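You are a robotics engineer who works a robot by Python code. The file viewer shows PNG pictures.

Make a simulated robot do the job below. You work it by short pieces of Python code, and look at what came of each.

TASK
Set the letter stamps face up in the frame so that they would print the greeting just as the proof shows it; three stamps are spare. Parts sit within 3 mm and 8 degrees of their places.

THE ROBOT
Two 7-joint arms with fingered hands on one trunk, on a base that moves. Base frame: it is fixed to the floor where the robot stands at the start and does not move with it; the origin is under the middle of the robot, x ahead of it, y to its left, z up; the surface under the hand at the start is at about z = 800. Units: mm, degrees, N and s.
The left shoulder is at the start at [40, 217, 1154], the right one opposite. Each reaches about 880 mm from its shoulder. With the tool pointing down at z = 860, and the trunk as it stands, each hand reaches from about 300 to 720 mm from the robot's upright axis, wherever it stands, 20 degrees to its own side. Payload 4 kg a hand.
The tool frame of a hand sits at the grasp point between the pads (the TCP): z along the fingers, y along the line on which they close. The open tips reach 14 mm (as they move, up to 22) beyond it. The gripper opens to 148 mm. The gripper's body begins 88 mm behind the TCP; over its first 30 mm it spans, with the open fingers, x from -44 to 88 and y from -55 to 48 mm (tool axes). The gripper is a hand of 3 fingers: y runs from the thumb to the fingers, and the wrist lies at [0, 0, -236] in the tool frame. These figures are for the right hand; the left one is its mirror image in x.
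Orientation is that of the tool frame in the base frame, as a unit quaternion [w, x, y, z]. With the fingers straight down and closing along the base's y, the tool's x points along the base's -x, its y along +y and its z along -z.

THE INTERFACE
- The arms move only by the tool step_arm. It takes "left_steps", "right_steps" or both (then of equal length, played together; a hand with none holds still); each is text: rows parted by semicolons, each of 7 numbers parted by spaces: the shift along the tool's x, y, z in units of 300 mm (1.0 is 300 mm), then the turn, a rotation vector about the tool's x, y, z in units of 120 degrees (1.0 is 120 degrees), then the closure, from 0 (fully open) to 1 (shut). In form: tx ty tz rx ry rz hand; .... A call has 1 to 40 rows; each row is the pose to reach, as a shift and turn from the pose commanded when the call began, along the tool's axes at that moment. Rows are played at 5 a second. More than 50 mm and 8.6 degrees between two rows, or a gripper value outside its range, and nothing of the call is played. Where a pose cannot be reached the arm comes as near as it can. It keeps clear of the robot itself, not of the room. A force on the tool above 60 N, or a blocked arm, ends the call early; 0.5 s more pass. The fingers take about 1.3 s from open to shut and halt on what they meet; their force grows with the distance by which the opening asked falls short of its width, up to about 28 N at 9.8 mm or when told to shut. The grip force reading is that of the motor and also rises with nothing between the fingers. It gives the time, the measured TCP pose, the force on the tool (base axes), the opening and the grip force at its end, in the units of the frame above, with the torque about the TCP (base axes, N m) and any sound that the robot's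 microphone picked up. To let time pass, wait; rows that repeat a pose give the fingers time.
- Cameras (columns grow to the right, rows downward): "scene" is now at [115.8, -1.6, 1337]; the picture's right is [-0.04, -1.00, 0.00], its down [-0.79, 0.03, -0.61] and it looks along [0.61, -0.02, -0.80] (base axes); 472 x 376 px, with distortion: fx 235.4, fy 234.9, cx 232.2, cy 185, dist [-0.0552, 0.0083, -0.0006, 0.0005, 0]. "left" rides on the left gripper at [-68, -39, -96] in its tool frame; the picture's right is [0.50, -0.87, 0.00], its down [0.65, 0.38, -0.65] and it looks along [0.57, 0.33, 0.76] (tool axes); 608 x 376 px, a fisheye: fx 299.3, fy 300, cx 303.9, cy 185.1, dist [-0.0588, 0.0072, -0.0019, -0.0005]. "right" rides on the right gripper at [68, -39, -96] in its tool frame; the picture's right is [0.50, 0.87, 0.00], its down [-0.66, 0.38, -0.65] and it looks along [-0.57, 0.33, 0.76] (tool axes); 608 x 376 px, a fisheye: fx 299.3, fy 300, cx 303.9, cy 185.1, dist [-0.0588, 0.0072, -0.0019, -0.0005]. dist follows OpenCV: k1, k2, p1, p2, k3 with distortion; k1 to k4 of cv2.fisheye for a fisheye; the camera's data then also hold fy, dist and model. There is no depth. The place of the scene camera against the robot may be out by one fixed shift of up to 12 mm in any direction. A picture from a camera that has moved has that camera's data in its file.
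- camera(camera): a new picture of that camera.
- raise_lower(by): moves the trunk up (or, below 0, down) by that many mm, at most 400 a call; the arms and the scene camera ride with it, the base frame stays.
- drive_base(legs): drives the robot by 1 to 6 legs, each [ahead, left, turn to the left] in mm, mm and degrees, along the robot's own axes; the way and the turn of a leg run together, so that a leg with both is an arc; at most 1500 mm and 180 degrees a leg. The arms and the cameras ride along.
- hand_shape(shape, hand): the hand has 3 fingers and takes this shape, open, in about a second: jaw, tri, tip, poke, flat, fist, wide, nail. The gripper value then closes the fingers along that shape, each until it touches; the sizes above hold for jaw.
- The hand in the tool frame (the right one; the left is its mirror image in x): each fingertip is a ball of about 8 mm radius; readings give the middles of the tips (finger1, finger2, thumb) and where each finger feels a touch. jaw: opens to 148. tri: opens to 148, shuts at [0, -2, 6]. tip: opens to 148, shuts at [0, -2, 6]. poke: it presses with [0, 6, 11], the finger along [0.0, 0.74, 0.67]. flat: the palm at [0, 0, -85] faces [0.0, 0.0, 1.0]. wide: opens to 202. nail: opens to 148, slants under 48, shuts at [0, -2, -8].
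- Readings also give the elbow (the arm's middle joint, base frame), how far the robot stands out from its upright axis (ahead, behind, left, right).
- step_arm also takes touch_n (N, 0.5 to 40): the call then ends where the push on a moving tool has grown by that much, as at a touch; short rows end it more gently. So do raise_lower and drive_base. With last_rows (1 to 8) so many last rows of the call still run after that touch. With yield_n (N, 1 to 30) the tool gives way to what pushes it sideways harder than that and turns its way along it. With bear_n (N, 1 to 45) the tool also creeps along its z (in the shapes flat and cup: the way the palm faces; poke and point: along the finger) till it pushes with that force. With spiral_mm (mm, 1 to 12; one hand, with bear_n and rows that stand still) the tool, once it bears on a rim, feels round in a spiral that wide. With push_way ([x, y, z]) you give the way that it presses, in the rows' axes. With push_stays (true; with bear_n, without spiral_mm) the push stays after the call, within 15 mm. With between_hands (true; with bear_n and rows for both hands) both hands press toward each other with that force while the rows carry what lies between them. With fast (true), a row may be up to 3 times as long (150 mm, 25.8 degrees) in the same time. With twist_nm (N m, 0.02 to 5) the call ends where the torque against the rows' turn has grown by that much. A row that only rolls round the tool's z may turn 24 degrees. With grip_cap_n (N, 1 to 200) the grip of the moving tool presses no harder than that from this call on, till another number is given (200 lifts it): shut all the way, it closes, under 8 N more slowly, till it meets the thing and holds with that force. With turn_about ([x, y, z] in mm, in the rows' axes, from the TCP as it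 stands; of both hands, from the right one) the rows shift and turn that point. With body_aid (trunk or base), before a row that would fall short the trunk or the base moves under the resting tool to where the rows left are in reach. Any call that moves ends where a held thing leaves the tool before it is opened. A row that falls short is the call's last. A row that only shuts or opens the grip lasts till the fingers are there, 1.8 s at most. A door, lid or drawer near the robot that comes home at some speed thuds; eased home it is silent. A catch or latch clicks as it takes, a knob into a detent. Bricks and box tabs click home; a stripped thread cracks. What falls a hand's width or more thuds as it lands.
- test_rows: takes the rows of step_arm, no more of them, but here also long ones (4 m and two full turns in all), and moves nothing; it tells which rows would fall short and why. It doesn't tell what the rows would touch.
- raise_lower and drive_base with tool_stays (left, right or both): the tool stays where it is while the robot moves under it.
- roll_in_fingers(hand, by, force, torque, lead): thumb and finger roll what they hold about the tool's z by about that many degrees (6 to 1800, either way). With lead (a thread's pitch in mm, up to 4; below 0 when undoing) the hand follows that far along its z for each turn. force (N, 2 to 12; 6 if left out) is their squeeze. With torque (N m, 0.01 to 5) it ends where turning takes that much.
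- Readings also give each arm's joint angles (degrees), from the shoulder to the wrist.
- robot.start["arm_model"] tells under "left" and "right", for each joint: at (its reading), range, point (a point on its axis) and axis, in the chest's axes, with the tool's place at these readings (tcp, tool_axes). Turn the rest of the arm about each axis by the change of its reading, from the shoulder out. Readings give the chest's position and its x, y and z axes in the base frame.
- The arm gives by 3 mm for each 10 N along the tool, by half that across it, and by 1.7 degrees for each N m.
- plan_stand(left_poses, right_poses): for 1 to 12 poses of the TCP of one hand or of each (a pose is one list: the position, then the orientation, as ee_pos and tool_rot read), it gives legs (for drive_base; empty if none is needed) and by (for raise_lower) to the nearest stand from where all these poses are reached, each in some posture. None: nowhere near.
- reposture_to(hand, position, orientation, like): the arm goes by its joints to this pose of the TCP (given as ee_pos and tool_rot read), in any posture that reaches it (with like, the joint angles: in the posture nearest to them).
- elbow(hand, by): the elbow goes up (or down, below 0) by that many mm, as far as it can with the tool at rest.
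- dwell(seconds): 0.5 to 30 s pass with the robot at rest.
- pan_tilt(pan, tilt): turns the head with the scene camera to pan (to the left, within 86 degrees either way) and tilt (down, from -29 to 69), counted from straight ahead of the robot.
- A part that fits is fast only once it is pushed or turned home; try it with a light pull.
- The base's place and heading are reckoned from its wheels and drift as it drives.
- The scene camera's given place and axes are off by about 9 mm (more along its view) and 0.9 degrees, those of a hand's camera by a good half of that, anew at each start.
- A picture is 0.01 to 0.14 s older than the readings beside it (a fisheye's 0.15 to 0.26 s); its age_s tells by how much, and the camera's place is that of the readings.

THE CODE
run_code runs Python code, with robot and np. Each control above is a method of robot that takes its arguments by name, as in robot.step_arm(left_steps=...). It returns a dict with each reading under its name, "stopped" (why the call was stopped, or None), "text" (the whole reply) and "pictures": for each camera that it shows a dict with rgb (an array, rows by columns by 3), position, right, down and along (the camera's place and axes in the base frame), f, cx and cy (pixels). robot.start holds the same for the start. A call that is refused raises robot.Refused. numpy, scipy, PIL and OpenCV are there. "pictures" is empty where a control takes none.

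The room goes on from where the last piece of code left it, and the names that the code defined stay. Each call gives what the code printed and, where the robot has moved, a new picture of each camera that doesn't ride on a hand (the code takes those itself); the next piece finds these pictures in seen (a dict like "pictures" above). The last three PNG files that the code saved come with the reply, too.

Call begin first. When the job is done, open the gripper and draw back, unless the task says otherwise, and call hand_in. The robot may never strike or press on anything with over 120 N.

Request:
begin()

```text
The code runs in /workdir/runs/start0.
t: 0.0
left_ee_pos: [512.9, 354.1, 1133.0]
left_tool_rot: [0.0, 0.0, 1.0, -0.001]
left_contact_force: [0.3, -0.6, 1.0]
left_ft_torque: [0.0, 0.03, 0.03]
left_gripper_width: 147.7
left_grip_force: 0.0
left_shape: jaw
left_fingertips: [[-71.1, 40.3, 5.8], [71.3, 40.7, 5.8], [-0.2, -82.5, 6.3]]
left_joint angles: [128.3, 47.0, -113.4, 80.4, -109.6, 124.2, -103.2]
left_elbow: [261.2, 462.9, 1310.8]
right_ee_pos: [381.5, -42.4, 1074.7]
right_tool_rot: [-0.001, -0.001, 1.0, 0.0]
right_contact_force: [0.4, -0.8, -0.5]
right_ft_torque: [-0.01, 0.0, 0.02]
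right_gripper_width: 147.8
right_grip_force: 0.1
right_shape: jaw
right_fingertips: [[71.5, 41.7, 6.3], [-72.1, 40.3, 5.1], [-0.9, -82.5, 5.9]]
right_joint angles: [102.4, 19.8, -73.8, 113.7, -117.9, 130.0, 140.8]
right_elbow: [385.0, -313.1, 1238.7]
trunk travel left (down, up): [-325.0, 181.0]
robot x, y, heading: [-1.2, 1.0, -0.1]
stands out: [607.0, 276.0, 542.0, 376.0]
chest position: [5.2, 0.6, 1154.4]
chest axes: [[1.0, 0.0, -0.0045], [0.0, 1.0, -0.0012], [0.0045, 0.0012, 1.0]]
head pan, tilt: [-2.0, 52.4]
at 0 s; pictures: scene
```

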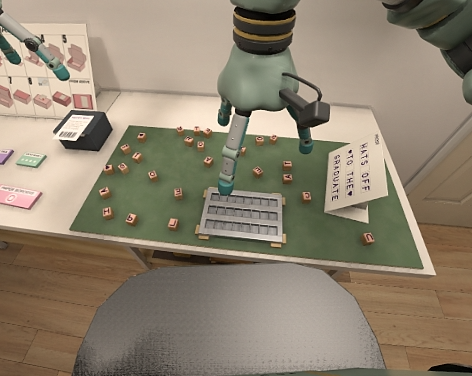

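```python
import numpy as np, cv2, json
from PIL import Image
print(robot.start.keys())
for k,v in robot.start.items():
    if k not in ('pictures',): print(k, v)
for c in ['scene','left','right']:
    r=robot.camera(camera=c)
    p=r['pictures'][c]
    print(c,{k:v for k,v in p.items() if k!='rgb'})
    Image.fromarray(p['rgb']).resize((p['rgb'].shape[1]*3,p['rgb'].shape[0]*3),Image.LANCZOS).save(f'{c}.png')
```

```text
dict_keys(['stopped', 'text', 't', 'left_ee_pos', 'left_tool_rot', 'left_contact_force', 'left_ft_torque', 'left_gripper_width', 'left_grip_force', 'left_shape', 'left_fingertips', 'left_joint angles', 'left_elbow', 'right_ee_pos', 'right_tool_rot', 'right_contact_force', 'right_ft_torque', 'right_gripper_width', 'right_grip_force', 'right_shape', 'right_fingertips', 'right_joint angles', 'right_elbow', 'trunk travel left (down, up)', 'robot x, y, heading', 'stands out', 'chest position', 'chest axes', 'head pan, tilt', 'pictures', 'arm_model'])
stopped None
text t: 0.0
left_ee_pos: [512.9, 354.1, 1133.0]
left_tool_rot: [0.0, 0.0, 1.0, -0.001]
left_contact_force: [0.3, -0.6, 1.0]
left_ft_torque: [0.0, 0.03, 0.03]
left_gripper_width: 147.7
left_grip_force: 0.0
left_shape: jaw
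left_fingertips: [[-71.1, 40.3, 5.8], [71.3, 40.7, 5.8], [-0.2, -82.5, 6.3]]
left_joint angles: [128.3, 47.0, -113.4, 80.4, -109.6, 124.2, -103.2]
left_elbow: [261.2, 462.9, 1310.8]
right_ee_pos: [381.5, -42.4, 1074.7]
right_tool_rot: [-0.001, -0.001, 1.0, 0.0]
right_contact_force: [0.4, -0.8, -0.5]
right_ft_torque: [-0.01, 0.0, 0.02]
right_gripper_width: 147.8
right_grip_force: 0.1
right_shape: jaw
right_fingertips: [[71.5, 41.7, 6.3], [-72.1, 40.3, 5.1], [-0.9, -82.5, 5.9]]
right_joint angles: [102.4, 19.8, -73.8, 113.7, -117.9, 130.0, 140.8]
right_elbow: [385.0, -313.1, 1238.7]
trunk travel left (down, up): [-325.0, 181.0]
robot x, y, heading: [-1.2, 1.0, -0.1]
stands out: [607.0, 276.0, 542.0, 376.0]
chest position: [5.2, 0.6, 1154.4]
chest axes: [[1.0, 0.0, -0.0045], [0.0, 1.0, -0.0012], [0.0045, 0.0012, 1.0]]
head pan, tilt: [-2.0, 52.4]
t 0.0
left_ee_pos [512.9, 354.1, 1133.0]
left_tool_rot [0.0, 0.0, 1.0, -0.001]
left_contact_force [0.3, -0.6, 1.0]
left_ft_torque [0.0, 0.03, 0.03]
left_gripper_width 147.7
left_grip_force 0.0
left_shape jaw
left_fingertips [[-71.1, 40.3, 5.8], [71.3, 40.7, 5.8], [-0.2, -82.5, 6.3]]
left_joint angles [128.3, 47.0, -113.4, 80.4, -109.6, 124.2, -103.2]
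left_elbow [261.2, 462.9, 1310.8]
right_ee_pos [381.5, -42.4, 1074.7]
right_tool_rot [-0.001, -0.001, 1.0, 0.0]
right_contact_force [0.4, -0.8, -0.5]
right_ft_torque [-0.01, 0.0, 0.02]
right_gripper_width 147.8
right_grip_force 0.1
right_shape jaw
right_fingertips [[71.5, 41.7, 6.3], [-72.1, 40.3, 5.1], [-0.9, -82.5, 5.9]]
right_joint angles [102.4, 19.8, -73.8, 113.7, -117.9, 130.0, 140.8]
right_elbow [385.0, -313.1, 1238.7]
trunk travel left (down, up) [-325.0, 181.0]
robot x, y, heading [-1.2, 1.0, -0.1]
stands out [607.0, 276.0, 542.0, 376.0]
chest position [5.2, 0.6, 1154.4]
chest axes [[1.0, 0.0, -0.0045], [0.0, 1.0, -0.0012], [0.0045, 0.0012, 1.0]]
head pan, tilt [-2.0, 52.4]
arm_model {'left': {'at': [128.34, 47.03, -113.38, 80.43, -109.55, 124.18, -103.2], 'range': [[-66.0, 170.0], [-23.0, 147.0], [-147.0, 147.0], [2.0, 144.0], [-164.0, 164.0], [-164.0, 164.0], [-172.0, 172.0]], 'point': [[34.8, 145.1, 1.2], [34.8, 215.2, 1.2], [93.2, 295.3, 47.9], [252.6, 463.5, 160.1], [340.1, 444.2, 187.9], [500.8, 350.7, 221.4], [501.2, 350.7, 166.4]], 'axis': [[0.0, -1.0, -0.0012], [-0.6238, -0.0009, 0.7816], [-0.5327, -0.7312, -0.426], [0.3455, 0.2716, -0.8982], [-0.8504, 0.4954, -0.1774], [-0.2016, 0.8424, 0.4997], [-0.0082, -0.0014, 1.0]], 'slides': [False, False, False, False, False, False, False], 'tcp': [502.7, 351.0, -14.2], 'tool_axes': [[-1.0, 0.0001, -0.0082], [0.0001, 1.0, 0.0014], [0.0082, 0.0014, -1.0]]}, 'right': {'at': [102.35, 19.75, -73.85, 113.65, -117.9, 130.0, 140.81], 'range': [[-66.0, 170.0], [-23.0, 147.0], [-147.0, 147.0], [2.0, 144.0], [-164.0, 164.0], [-164.0, 164.0], [-172.0, 172.0]], 'point': [[34.8, -147.7, 0.8], [34.8, -217.9, 0.7], [135.5, -254.9, 23.2], [378.0, -314.2, 86.0], [394.4, -227.0, 116.4], [369.1, -45.1, 160.3], [369.6, -45.0, 105.3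]], 'axis': [[0.0, -1.0, -0.0012], [0.2183, 0.0011, -0.9759], [0.9185, -0.3382, 0.2051], [-0.3014, -0.2629, 0.9165], [-0.134, 0.9634, 0.2323], [-0.6673, 0.548, -0.5044], [0.0076, 0.0015, -1.0]], 'slides': [False, False, False, False, False, False, False], 'tcp': [370.9, -44.7, -75.4], 'tool_axes': [[-1.0, 0.0, -0.0076], [0.0, 1.0, 0.0015], [0.0076, 0.0015, -1.0]]}}
scene {'position': array([ 115.8,   -1.6, 1337. ]), 'right': array([-0.0353, -0.9994,  0.0013]), 'down': array([-0.7949,  0.0273, -0.6061]), 'along': array([ 0.6057, -0.0224, -0.7954]), 'f': 235.4, 'cx': 232.2, 'cy': 185.0, 'fy': 234.9, 'dist': array([-0.0552,  0.0083, -0.0006,  0.0005,  0.    ]), 'model': 'radial', 'age_s': 0.1}
left {'position': array([ 581.5,  314.3, 1230.1]), 'right': array([-0.5008, -0.8656,  0.001 ]), 'down': array([-0.6542,  0.3792,  0.6544]), 'along': array([-0.5668,  0.3271, -0.7561]), 'f': 299.3, 'cx': 303.9, 'cy': 185.1, 'fy': 300.0, 'dist': array([-0.0588,  0.0072, -0.0019, -0.0005]), 'model': 'fisheye', 'age_s': 0.212}
right {'position': array([ 311.8,  -81.5, 1169.5]), 'right': array([-4.995e-01,  8.663e-01, -6.000e-04]), 'down': array([0.6562, 0.3787, 0.6526]), 'along': array([ 0.5656,  0.3256, -0.7577]), 'f': 299.3, 'cx': 303.9, 'cy': 185.1, 'fy': 300.0, 'dist': array([-0.0588,  0.0072, -0.0019, -0.0005]), 'model': 'fisheye', 'age_s': 0.233}
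at 0 s; pictures: scene.png, left.png, right.png
```

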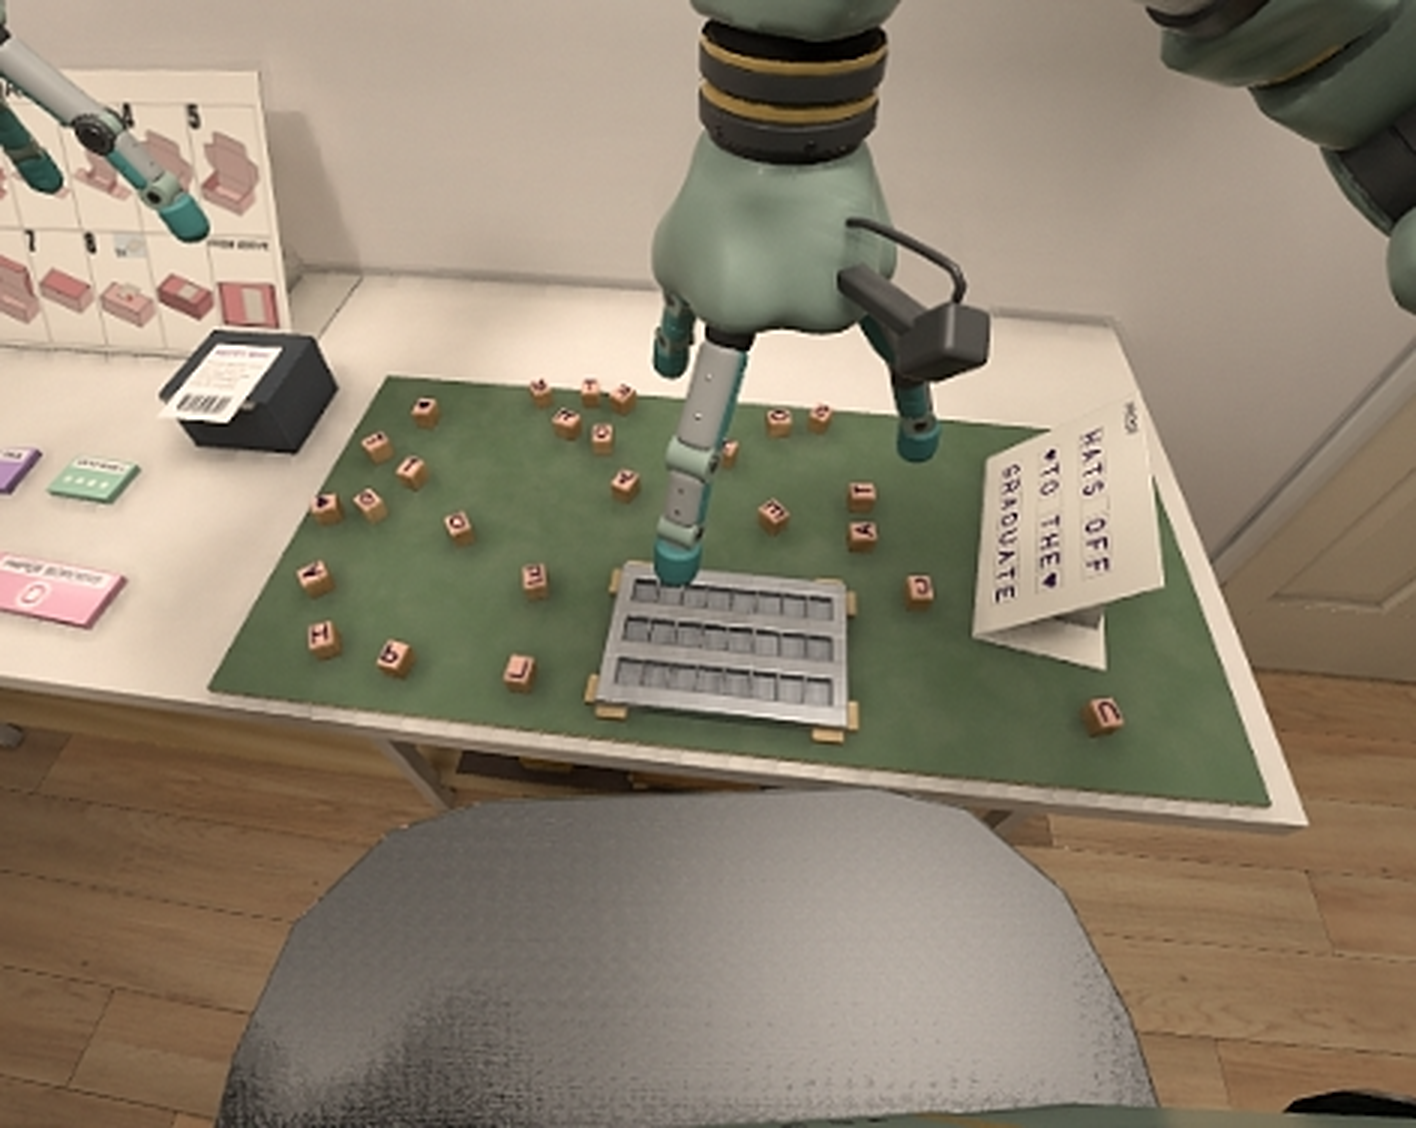

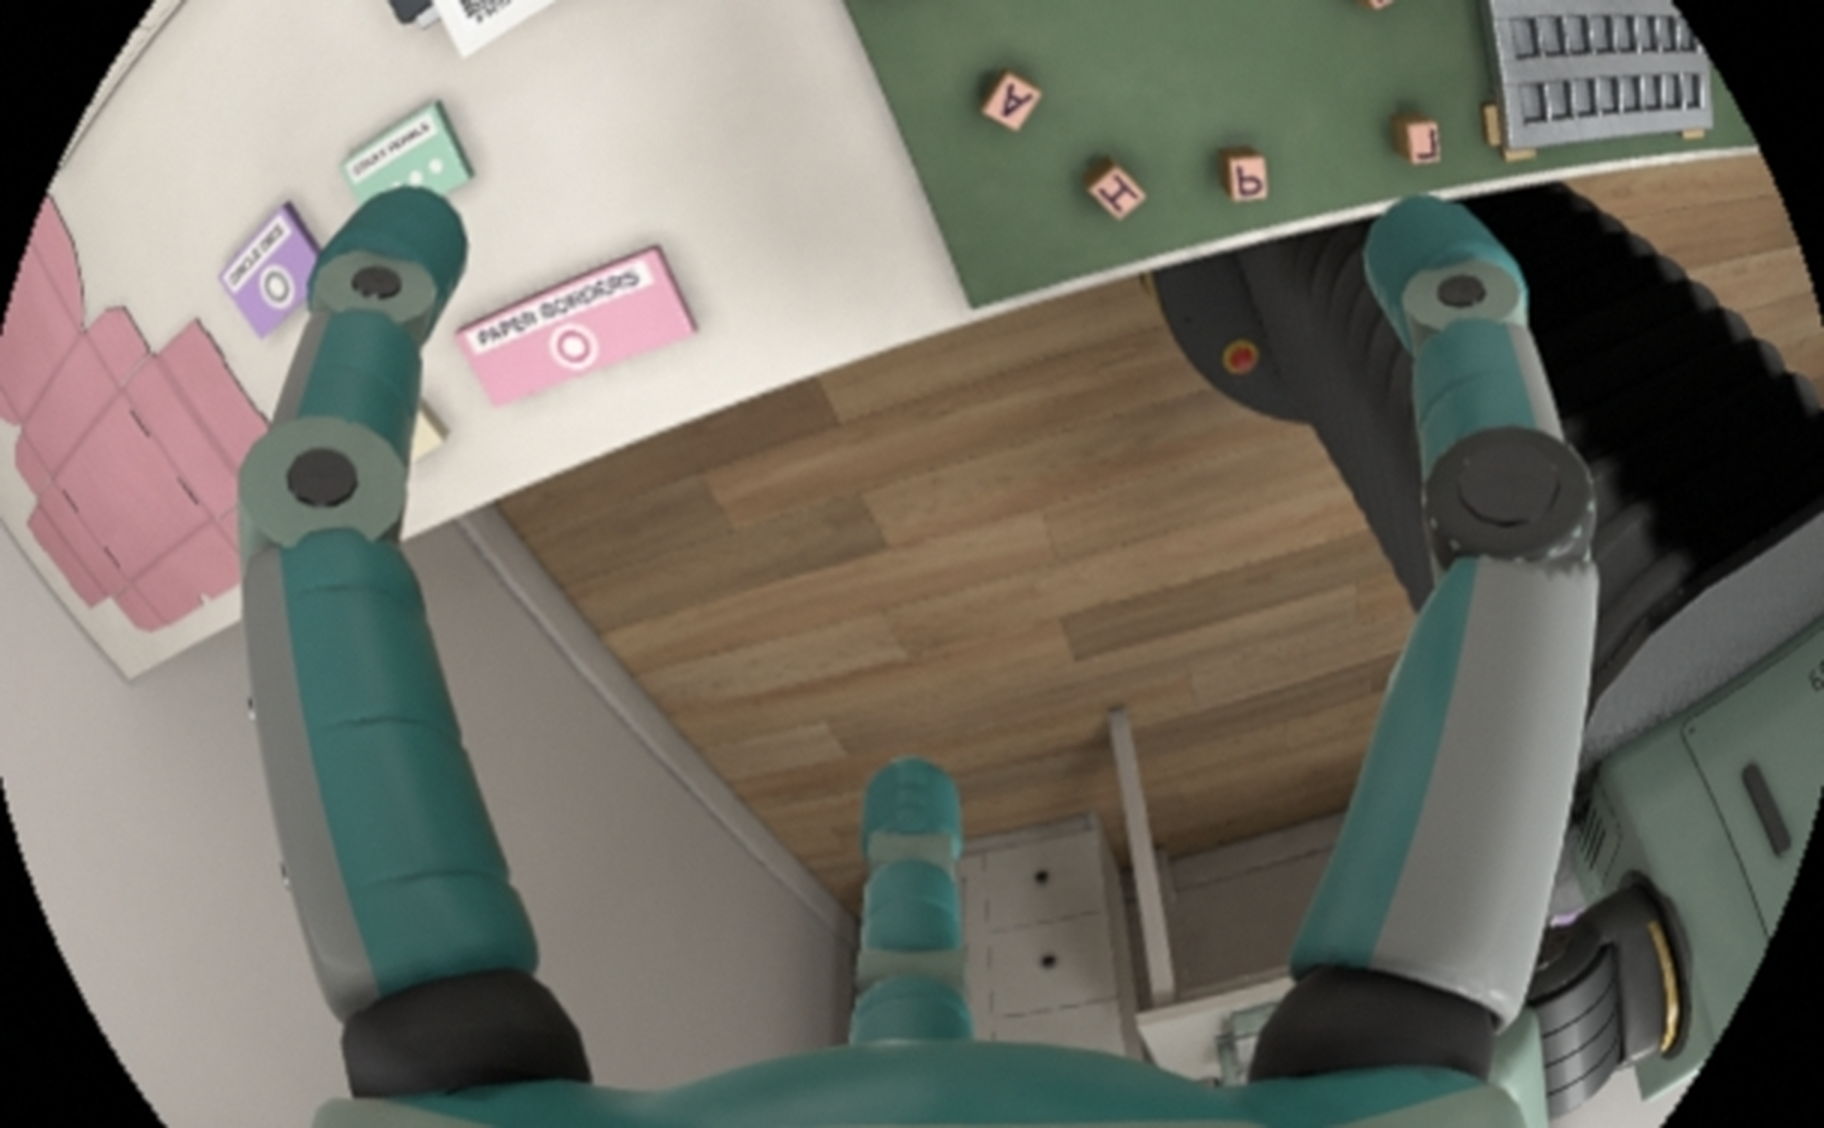

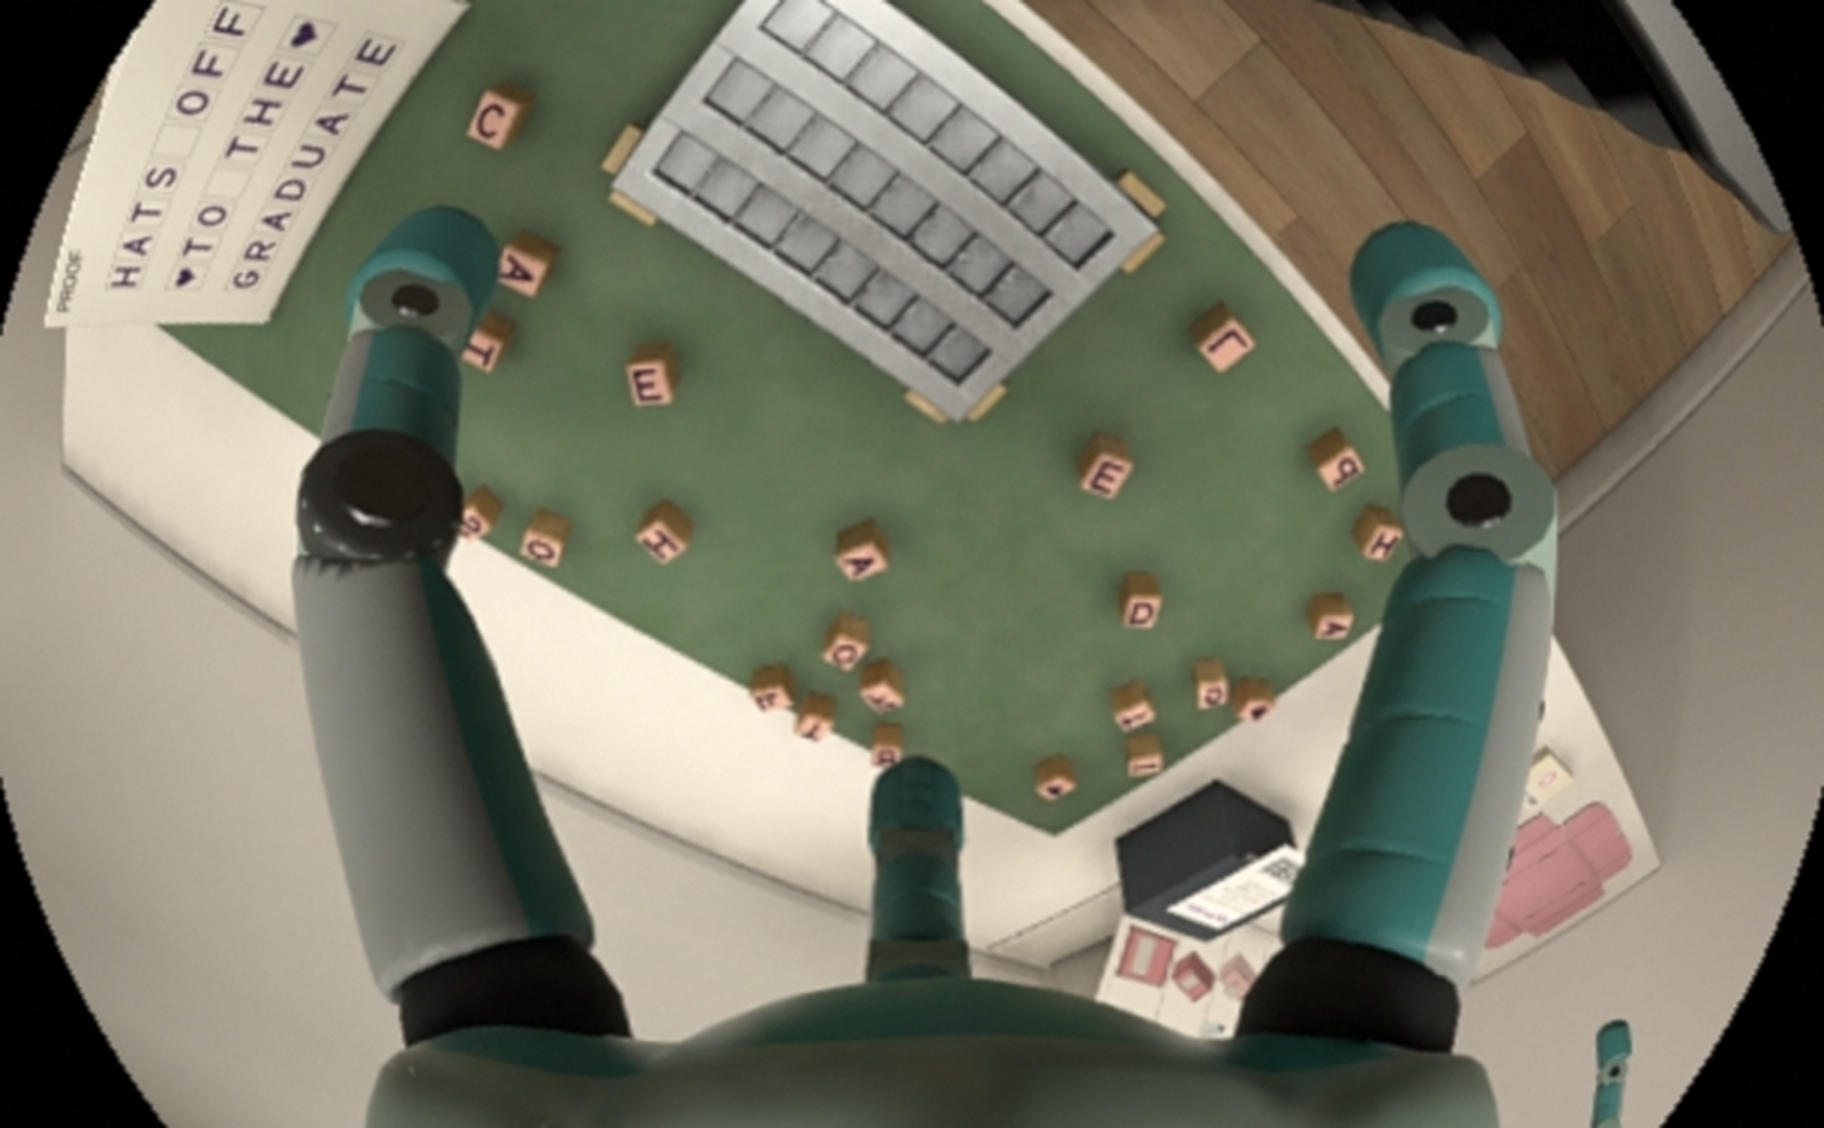

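```python
lib = r'''
import numpy as np, cv2
from PIL import Image, ImageDraw
from scipy.spatial.transform import Rotation as Rot
def q2R(q): return Rot.from_quat([q[1],q[2],q[3],q[0]]).as_matrix()
def R2q(R):
    q=Rot.from_matrix(R).as_quat(); return [q[3],q[0],q[1],q[2]]
def camR(p):
    R=np.array([p['right'],p['down'],p['along']]).T
    u,s,vt=np.linalg.svd(R); return u@vt
def proj(p,P):
    P=np.asarray(P,float); R=camR(p)
    c=(P-p['position'])@R
    x,y,z=c[...,0],c[...,1],c[...,2]
    d=p['dist']
    if p['model']=='fisheye':
        r=np.hypot(x,y); th=np.arctan2(r,z)
        t2=th*th
        td=th*(1+d[0]*t2+d[1]*t2**2+d[2]*t2**3+d[3]*t2**4)
        s=td/np.maximum(r,1e-9)
        u=p['f']*x*s+p['cx']; v=p['fy']*y*s+p['cy']
        bad=th>1.45
    else:
        a=x/z;b=y/z;r2=a*a+b*b
        k=1+d[0]*r2+d[1]*r2**2+d[4]*r2**3
        u=p['f']*(a*k+2*d[2]*a*b+d[3]*(r2+2*a*a))+p['cx']
        v=p['fy']*(b*k+d[2]*(r2+2*b*b)+2*d[3]*a*b)+p['cy']
        bad=(z<=0)|(r2>3)
    u=np.where(bad,-1000,u); v=np.where(bad,-1000,v)
    return np.stack([u,v],-1)
def ray(p,uv):
    uv=np.asarray(uv,float).reshape(-1,1,2)
    K=np.array([[p['f'],0,p['cx']],[0,p['fy'],p['cy']],[0,0,1]])
    if p['model']=='fisheye': n=cv2.fisheye.undistortPoints(uv,K,np.array(p['dist'],float))
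    else: n=cv2.undistortPoints(uv,K,np.array(p['dist'],float))
    n=n.reshape(-1,2); d=np.c_[n,np.ones(len(n))]@camR(p).T
    return d/np.linalg.norm(d,axis=1,keepdims=True)
def onz(p,uv,z):
    d=ray(p,uv); t=(z-p['position'][2])/d[:,2]
    return p['position']+d*t[:,None]
def rect(p,x0,x1,y0,y1,z,s=2.0,interp=cv2.INTER_CUBIC):
    # top view: up = +x, right = -y ; pixel (r,c) -> x=x1-r/s, y=y1-c/s
    xs=x1-np.arange(int((x1-x0)*s))/s; ys=y1-np.arange(int((y1-y0)*s))/s
    X,Y=np.meshgrid(xs,ys,indexing='ij')
    uv=proj(p,np.stack([X,Y,np.full_like(X,z)],-1)).astype(np.float32)
    return cv2.remap(p['rgb'],uv[...,0],uv[...,1],interp)
def grid(im,x0,x1,y0,y1,s,step=50,lines=True):
    im=im.copy()
    for x in range(int(np.ceil(x0/step)*step),int(x1)+1,step):
        r=int((x1-x)*s); cv2.line(im,(0,r),(im.shape[1] if lines else 10,r),(255,255,0),1); cv2.putText(im,str(x),(2,r-2),0,0.45,(255,255,0),1)
    for y in range(int(np.ceil(y0/step)*step),int(y1)+1,step):
        c=int((y1-y)*s); cv2.line(im,(c,0),(c,im.shape[0] if lines else 10),(255,255,0),1); cv2.putText(im,str(y),(c+2,12),0,0.45,(255,255,0),1)
    return im
def save(im,name,k=1):
    I=Image.fromarray(im)
    if k!=1: I=I.resize((int(I.width*k),int(I.height*k)),Image.LANCZOS)
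    I.save(name)
def Rdown(yaw):
    return Rot.from_euler('z',yaw,degrees=True).as_matrix()@np.diag([-1.,1,-1])
'''
open('lib.py','w').write(lib); exec(lib)
ps=robot.camera(camera='scene')['pictures']['scene']
pr=robot.camera(camera='right')['pictures']['right']
save(grid(rect(ps,230,750,-480,480,815,1.6),230,750,-480,480,1.6,lines=False),'a.png')
save(grid(rect(pr,230,750,-480,480,815,1.6),230,750,-480,480,1.6,lines=False),'b.png')
```

```text
at 0 s; pictures: a.png, b.png
```

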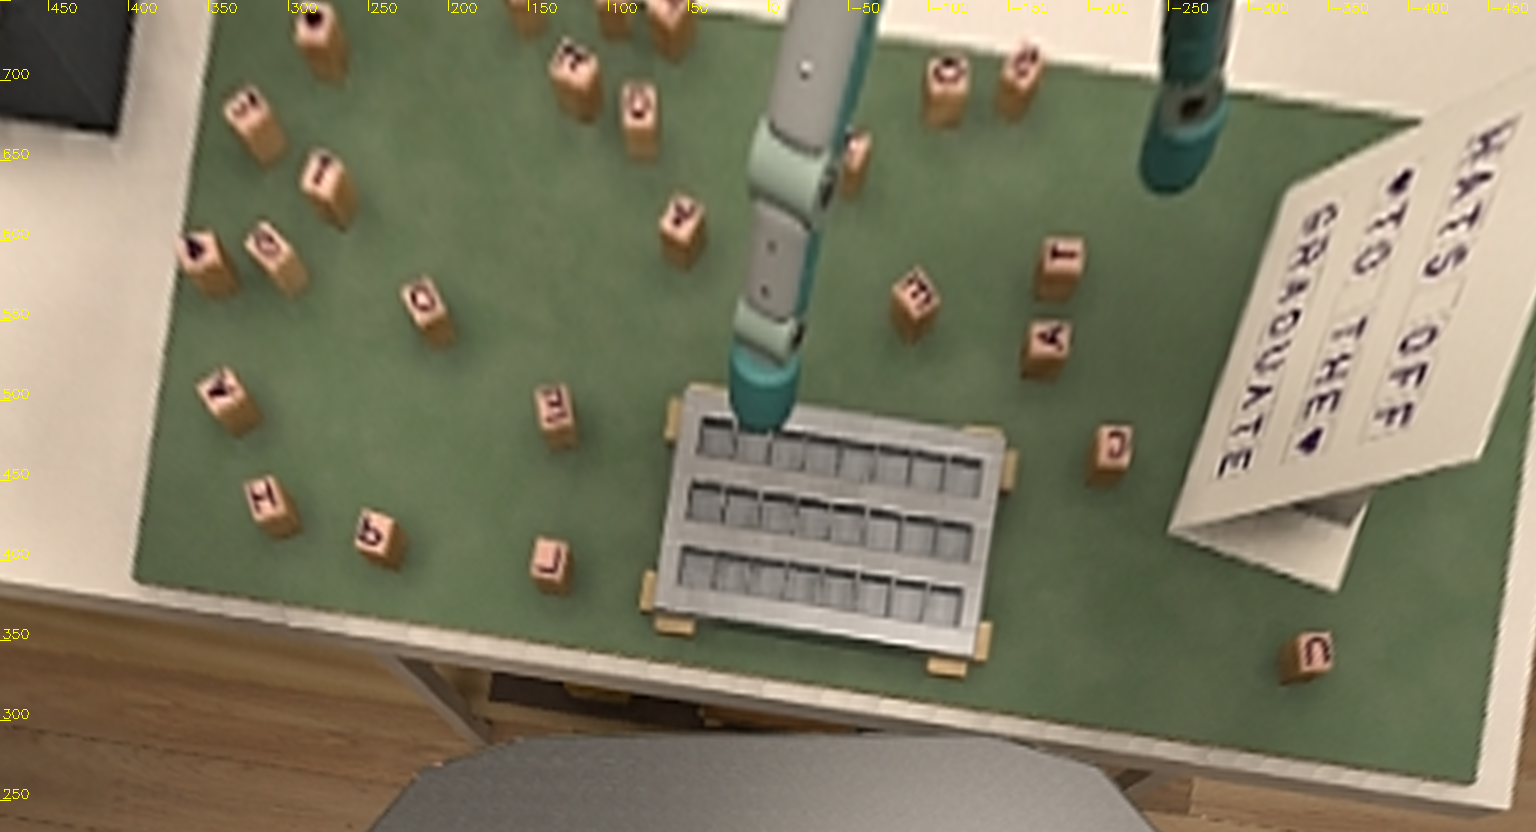

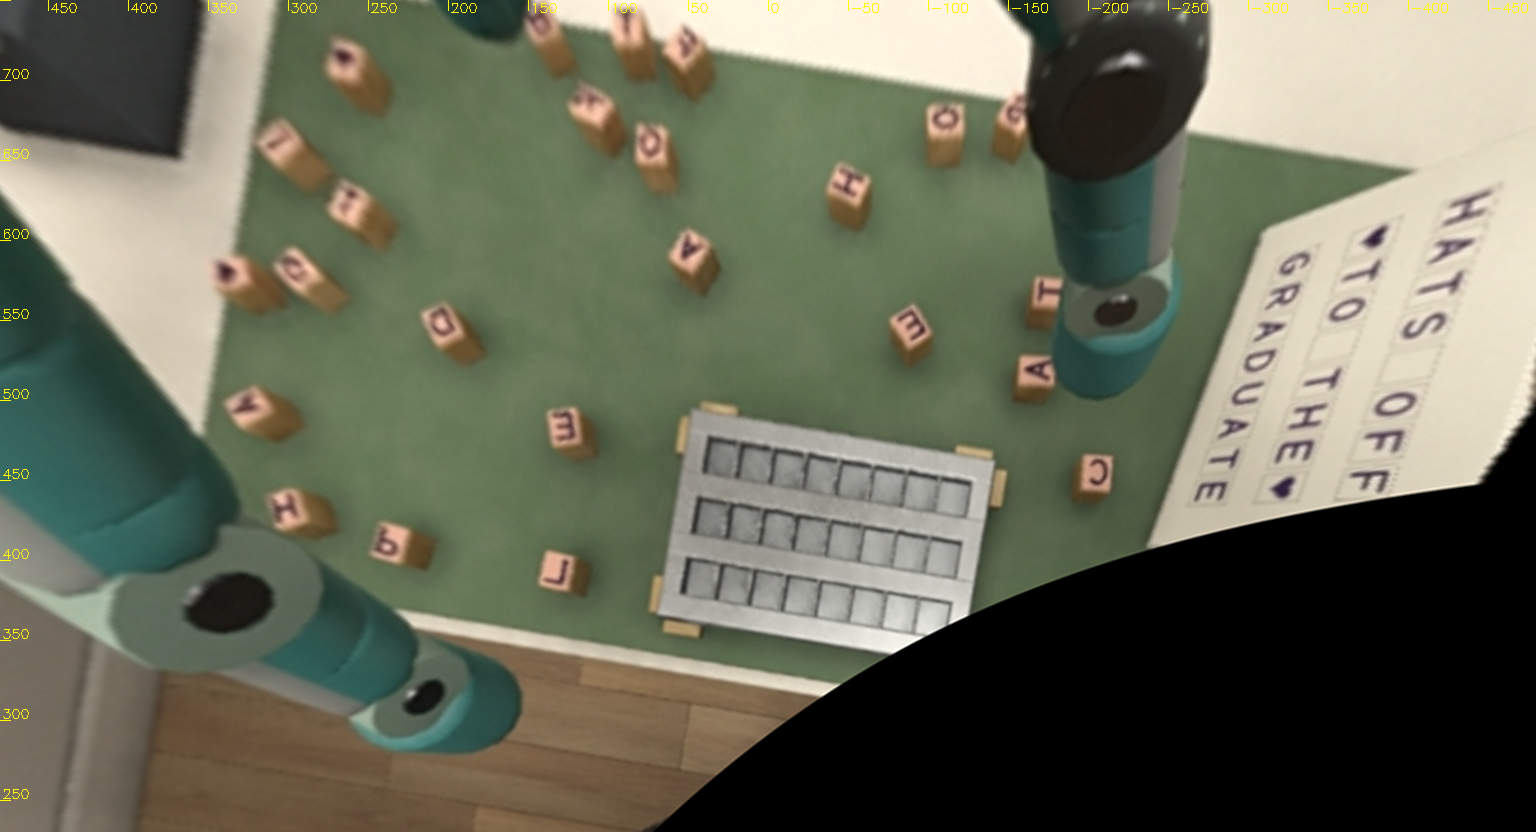

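```python
def rows_txt(rows): return '; '.join(' '.join(f'{v:.6f}' for v in r) for r in rows)
for sh in ['jaw','tri','tip','nail']:
    r=robot.hand_shape(shape=sh,hand='right')
    print(sh, r['right_fingertips'], r['right_gripper_width'])
    for c in [0.5,0.7,0.8,0.87,0.93,1.0]:
        r=robot.step_arm(right_steps=rows_txt([[0,0,0,0,0,0,c]]))
        print('  ',c,r['right_gripper_width'],r['right_fingertips'],r['right_grip_force'],r['t'])
        if c==0.8:
            p=robot.camera(camera='right')['pictures']['right']; globals()['im_'+sh]=p['rgb']
    r=robot.step_arm(right_steps=rows_txt([[0,0,0,0,0,0,0]]))
print(r['text'])
save(np.vstack([np.hstack([im_jaw,im_tri]),np.hstack([im_tip,im_nail])]),'a.png',1.5)
```

```text
jaw [[71.5, 41.7, 6.3], [-72.1, 40.3, 5.1], [-0.9, -82.5, 5.9]] 147.8
   0.5 73.0 [[39.3, 21.6, 5.3], [-38.9, 22.0, 6.0], [-0.4, -45.4, 6.0]] 0.0 3.8
   0.7 43.2 [[25.2, 13.6, 6.2], [-24.2, 13.6, 6.0], [-0.2, -29.7, 5.8]] 0.0 5.0
   0.8 30.0 [[17.3, 10.2, 5.2], [-17.6, 10.7, 5.4], [0.3, -22.3, 5.3]] 0.0 6.2
   0.87 17.9 [[14.9, 7.5, 6.2], [-14.8, 7.9, 5.9], [1.2, -16.8, 6.2]] 0.1 7.2
   0.93 8.9 [[10.2, 6.2, 6.7], [-10.0, 5.6, 6.2], [-0.1, -13.2, 5.8]] 0.0 8.2
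   1.0 0.1 [[4.6, 2.9, 5.7], [-4.3, 2.5, 5.9], [0.2, -5.0, 5.4]] 27.7 9.2
tri [[70.9, 41.0, 5.6], [-71.3, 40.6, 6.4], [0.4, -83.0, 6.0]] 147.6
   0.5 73.6 [[39.0, 22.8, 5.8], [-38.5, 22.2, 5.8], [-0.4, -44.7, 5.9]] 0.0 13.6
   0.7 44.2 [[25.4, 15.3, 6.4], [-25.1, 15.3, 5.7], [0.4, -30.0, 7.2]] 0.1 14.9
   0.8 29.1 [[19.6, 10.5, 5.7], [-18.5, 11.2, 5.2], [-0.4, -21.8, 6.2]] 0.1 16.2
   0.87 18.5 [[6.5, 2.5, 1.3], [-5.2, 2.7, 0.7], [-0.7, -9.2, 2.4]] 0.1 17.2
   0.93 10.8 [[8.1, 4.0, 3.9], [-8.2, 3.7, 3.9], [0.9, -11.1, 4.9]] 0.1 18.2
   1.0 0.0 [[4.9, 3.3, 6.5], [-4.5, 3.0, 5.8], [0.2, -5.1, 5.1]] 27.9 19.2
tip [[71.0, 40.4, 5.4], [-70.6, 41.1, 5.4], [0.1, -82.4, 5.4]] 147.1
   0.5 73.1 [[37.2, 22.3, 5.7], [-38.4, 21.4, 5.6], [-0.1, -45.5, 6.4]] 0.0 23.7
   0.7 43.4 [[25.8, 14.9, 6.1], [-25.4, 16.0, 5.8], [-0.3, -29.7, 6.0]] 0.0 25.1
   0.8 30.9 [[17.8, 10.4, 6.1], [-18.4, 10.3, 4.8], [0.3, -21.3, 4.6]] 0.1 26.1
   0.87 19.4 [[14.6, 8.8, 6.2], [-14.7, 8.8, 5.7], [-0.4, -16.8, 5.2]] 0.0 27.4
   0.93 11.0 [[11.0, 6.5, 5.0], [-10.7, 5.3, 4.7], [-0.5, -13.3, 6.4]] 0.0 28.6
   1.0 0.0 [[5.1, 4.1, 4.8], [-5.9, 4.0, 5.6], [-0.2, -5.2, 5.8]] 27.9 29.6
nail [[71.1, 41.1, 5.6], [-70.8, 40.8, 5.9], [-0.3, -81.9, 5.8]] 147.8
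   0.5 72.0 [[38.0, 22.3, 6.0], [-38.1, 21.6, 5.9], [0.3, -45.6, 6.5]] 0.1 33.8
   0.7 47.5 [[26.4, 15.7, -7.4], [-25.6, 14.9, -8.2], [0.4, -31.2, -7.3]] 0.1 34.8
   0.8 28.5 [[18.6, 11.1, -8.0], [-18.6, 11.2, -8.4], [-0.4, -22.0, -7.9]] 0.0 36.1
   0.87 18.5 [[14.7, 8.6, -7.9], [-15.6, 8.7, -8.2], [-0.1, -17.1, -8.3]] 0.1 37.4
   0.93 11.2 [[11.2, 5.7, -9.1], [-11.2, 6.2, -9.2], [-0.2, -12.4, -8.9]] 0.1 38.5
   1.0 0.0 [[5.0, 3.1, -7.7], [-5.7, 2.9, -9.0], [-0.3, -5.7, -8.4]] 27.8 39.5
t: 41.0
left_ee_pos: [512.7, 353.8, 1132.9]
left_tool_rot: [-0.001, 0.0, 1.0, -0.001]
left_contact_force: [-0.1, -0.2, 0.7]
left_mean force: [-0.04, -0.08, -0.1]
left_ft_torque: [0.01, 0.0, -0.02]
left_gripper_width: 147.7
left_grip_force: 0.0
left_shape: jaw
left_fingertips: [[-71.1, 40.3, 5.8], [71.3, 40.7, 5.8], [-0.2, -82.5, 6.3]]
left_joint angles: [128.3, 47.0, -113.4, 80.5, -109.5, 124.2, -103.2]
left_elbow: [261.2, 462.9, 1310.8]
right_ee_pos: [379.6, -43.4, 1075.5]
right_tool_rot: [-0.001, -0.001, 1.0, -0.001]
right_contact_force: [-0.6, 0.1, -0.1]
right_mean force: [0.04, 0.02, -0.12]
right_ft_torque: [0.02, 0.0, 0.0]
right_gripper_width: 146.8
right_grip_force: 0.0
right_shape: nail
right_fingertips: [[70.2, 40.6, 5.8], [-70.7, 40.8, 5.5], [-0.8, -81.8, 5.9]]
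right_joint angles: [102.4, 19.8, -73.7, 113.9, -117.7, 130.2, 140.9]
right_elbow: [384.6, -312.4, 1236.8]
right joints allow a turn about the tool's z of: [50.0, -320.0]
trunk travel left (down, up): [-325.0, 181.0]
robot x, y, heading: [-1.2, 1.0, -0.1]
stands out: [607.0, 276.0, 542.0, 376.0]
chest position: [5.2, 0.6, 1154.4]
chest axes: [[1.0, 0.0, -0.0045], [0.0, 1.0, -0.0012], [0.0045, 0.0012, 1.0]]
head pan, tilt: [-2.0, 52.4]
at 41 s; pictures: scene, a.png
```

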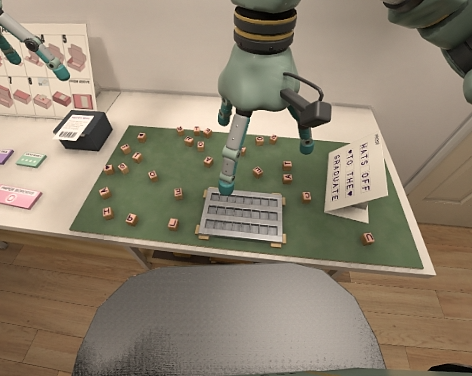

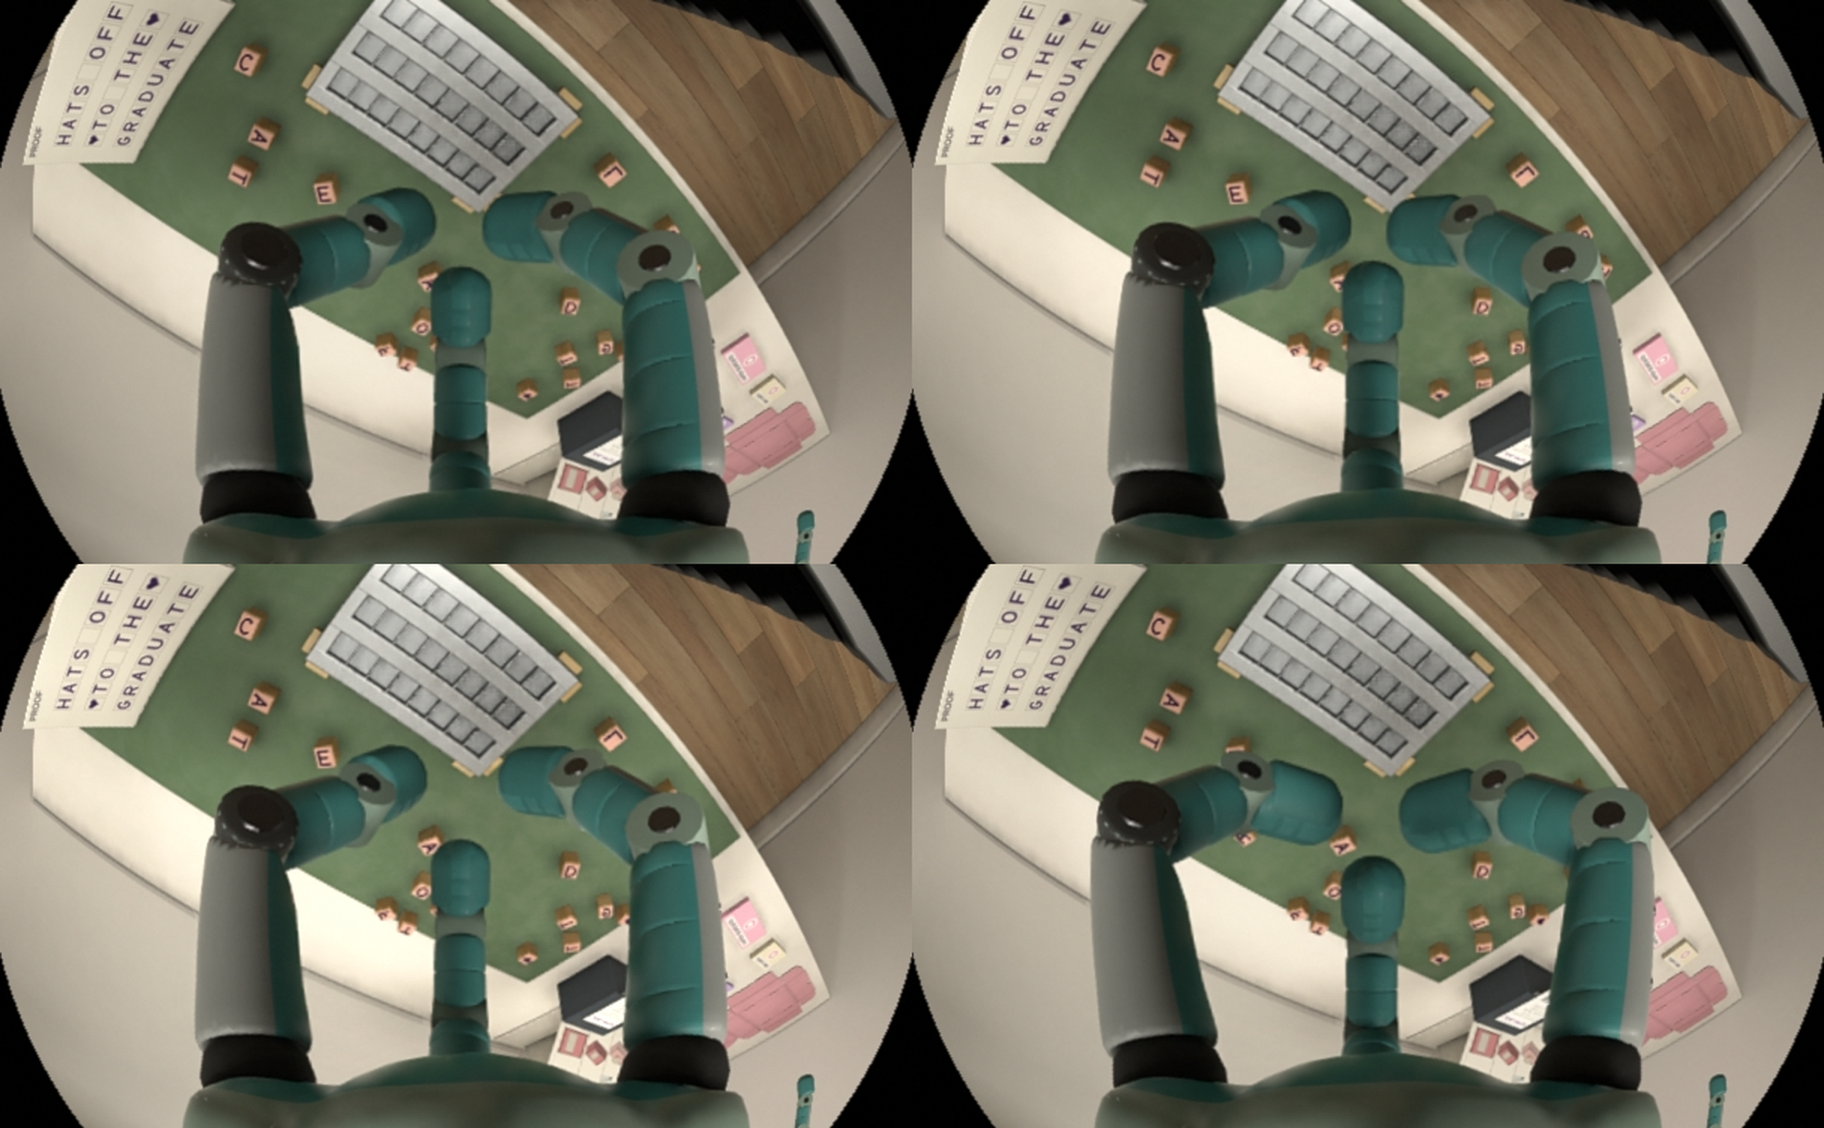

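```python
lib2 = r'''
S={'r':None,'cl':{'left':0.0,'right':0.0}}
def upd(r): S['r']=r; return r
def pose(h):
    r=S['r']; return np.array(r[h+'_ee_pos'],float), q2R(r[h+'_tool_rot'])
def yaw_of(R): return np.degrees(np.arctan2(-R[0,1],R[1,1]))
def rows_txt(rows): return '; '.join(' '.join(f'{v:.6f}' for v in r) for r in rows)
def relrow(p0,R0,p,R,c):
    return list(R0.T@(p-p0)/300)+list(Rot.from_matrix(R0.T@R).as_rotvec(degrees=True)/120)+[c]
def step(h,rows,**kw):
    r=robot.step_arm(**{h+'_steps':rows_txt(rows)},**kw); upd(r); S['cl'][h]=rows[-1][6]
    if r['stopped']: print('STOPPED:',r['stopped'])
    return r
def path(h,p,R,c=None,dmax=40,amax=7.5):
    p0,R0=pose(h); p=np.array(p,float)
    if c is None: c=S['cl'][h]
    rv=Rot.from_matrix(R0.T@R).as_rotvec(degrees=True)
    n=int(max(1,np.ceil(np.linalg.norm(p-p0)/dmax),np.ceil(np.linalg.norm(rv)/amax)))
    d=R0.T@(p-p0)/300
    return [list(d*k/n)+list(rv/120*k/n)+[c] for k in range(1,n+1)]
def move(h,p,R=None,c=None,dmax=40,amax=7.5,hold=0,**kw):
    if R is None: R=pose(h)[1]
    elif np.isscalar(R): R=Rdown(R)
    while True:
        rows=path(h,p,R,c,dmax,amax)
        if len(rows)+hold<=40: return step(h,rows+[rows[-1]]*hold,**kw)
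        r=step(h,rows[:30],**kw)
        if r['stopped']: return r
def err(h,p,R):
    if np.isscalar(R): R=Rdown(R)
    p0,R0=pose(h)
    return np.array(p)-p0, Rot.from_matrix(R@R0.T).as_rotvec(degrees=True)
def shot(h):
    r=robot.camera(camera=h); p=dict(r['pictures'][h])
    if h!='scene':
        p['tp'],p['tR']=pose(h); p['hand']=h
    return p
def info(h):
    r=S['r']; p,R=pose(h)
    print(h,'t',r['t'],'pos',p,'yaw %.1f'%yaw_of(R),'tilt',np.round(np.degrees(R[:2,2]),2),'w',r[h+'_gripper_width'],'gf',r[h+'_grip_force'],'F',r[h+'_contact_force'],'J',r[h+'_joint angles'])
'''
open('lib2.py','w').write(lib2); exec(lib2)
np.set_printoptions(precision=2,suppress=True,linewidth=160)
upd(robot.hand_shape(shape='jaw',hand='right'))
info('right')
r=move('right',[430,-20,920],0); info('right'); print(err('right',[430,-20,920],0))
r=robot.camera(camera='right'); print(r['text']); print(r.keys())
p=shot('right'); save(p['rgb'],'a.png',3)
print(p['position'], p['tp']+p['tR']@[68,-39,-96], p['tR'].T@(p['position']-p['tp']), p['tR'].T@camR(p))
save(grid(rect(p,300,560,-200,150,810,4),300,560,-200,150,4,lines=False),'b.png')
```

```text
right t 41.9 pos [ 379.6  -43.4 1075.5] yaw 0.1 tilt [-0.11 -0.11] w 146.8 gf 0.0 F [0.1, -0.4, 0.0] J [102.4, 19.8, -73.7, 113.9, -117.7, 130.2, 140.9]
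right t 43.4 pos [430.7 -19.5 919.3] yaw 0.1 tilt [-0.23 -0.11] w 146.8 gf 0.1 F [0.6, 0.2, 1.0] J [86.5, 17.6, -84.9, 108.2, -131.0, 116.6, 141.4]
(array([-0.7, -0.5,  0.7]), array([ 0.11, -0.23, -0.11]))
taken
dict_keys(['stopped', 'text', 'taken', 'pictures'])
[ 362.1  -59.2 1015.5] [ 363.16  -58.44 1015.65] [ 69.06 -39.75 -95.85] [[ 0.5  -0.66 -0.57]
 [ 0.87  0.38  0.33]
 [-0.   -0.65  0.76]]
at 43 s; pictures: scene, a.png, b.png
```

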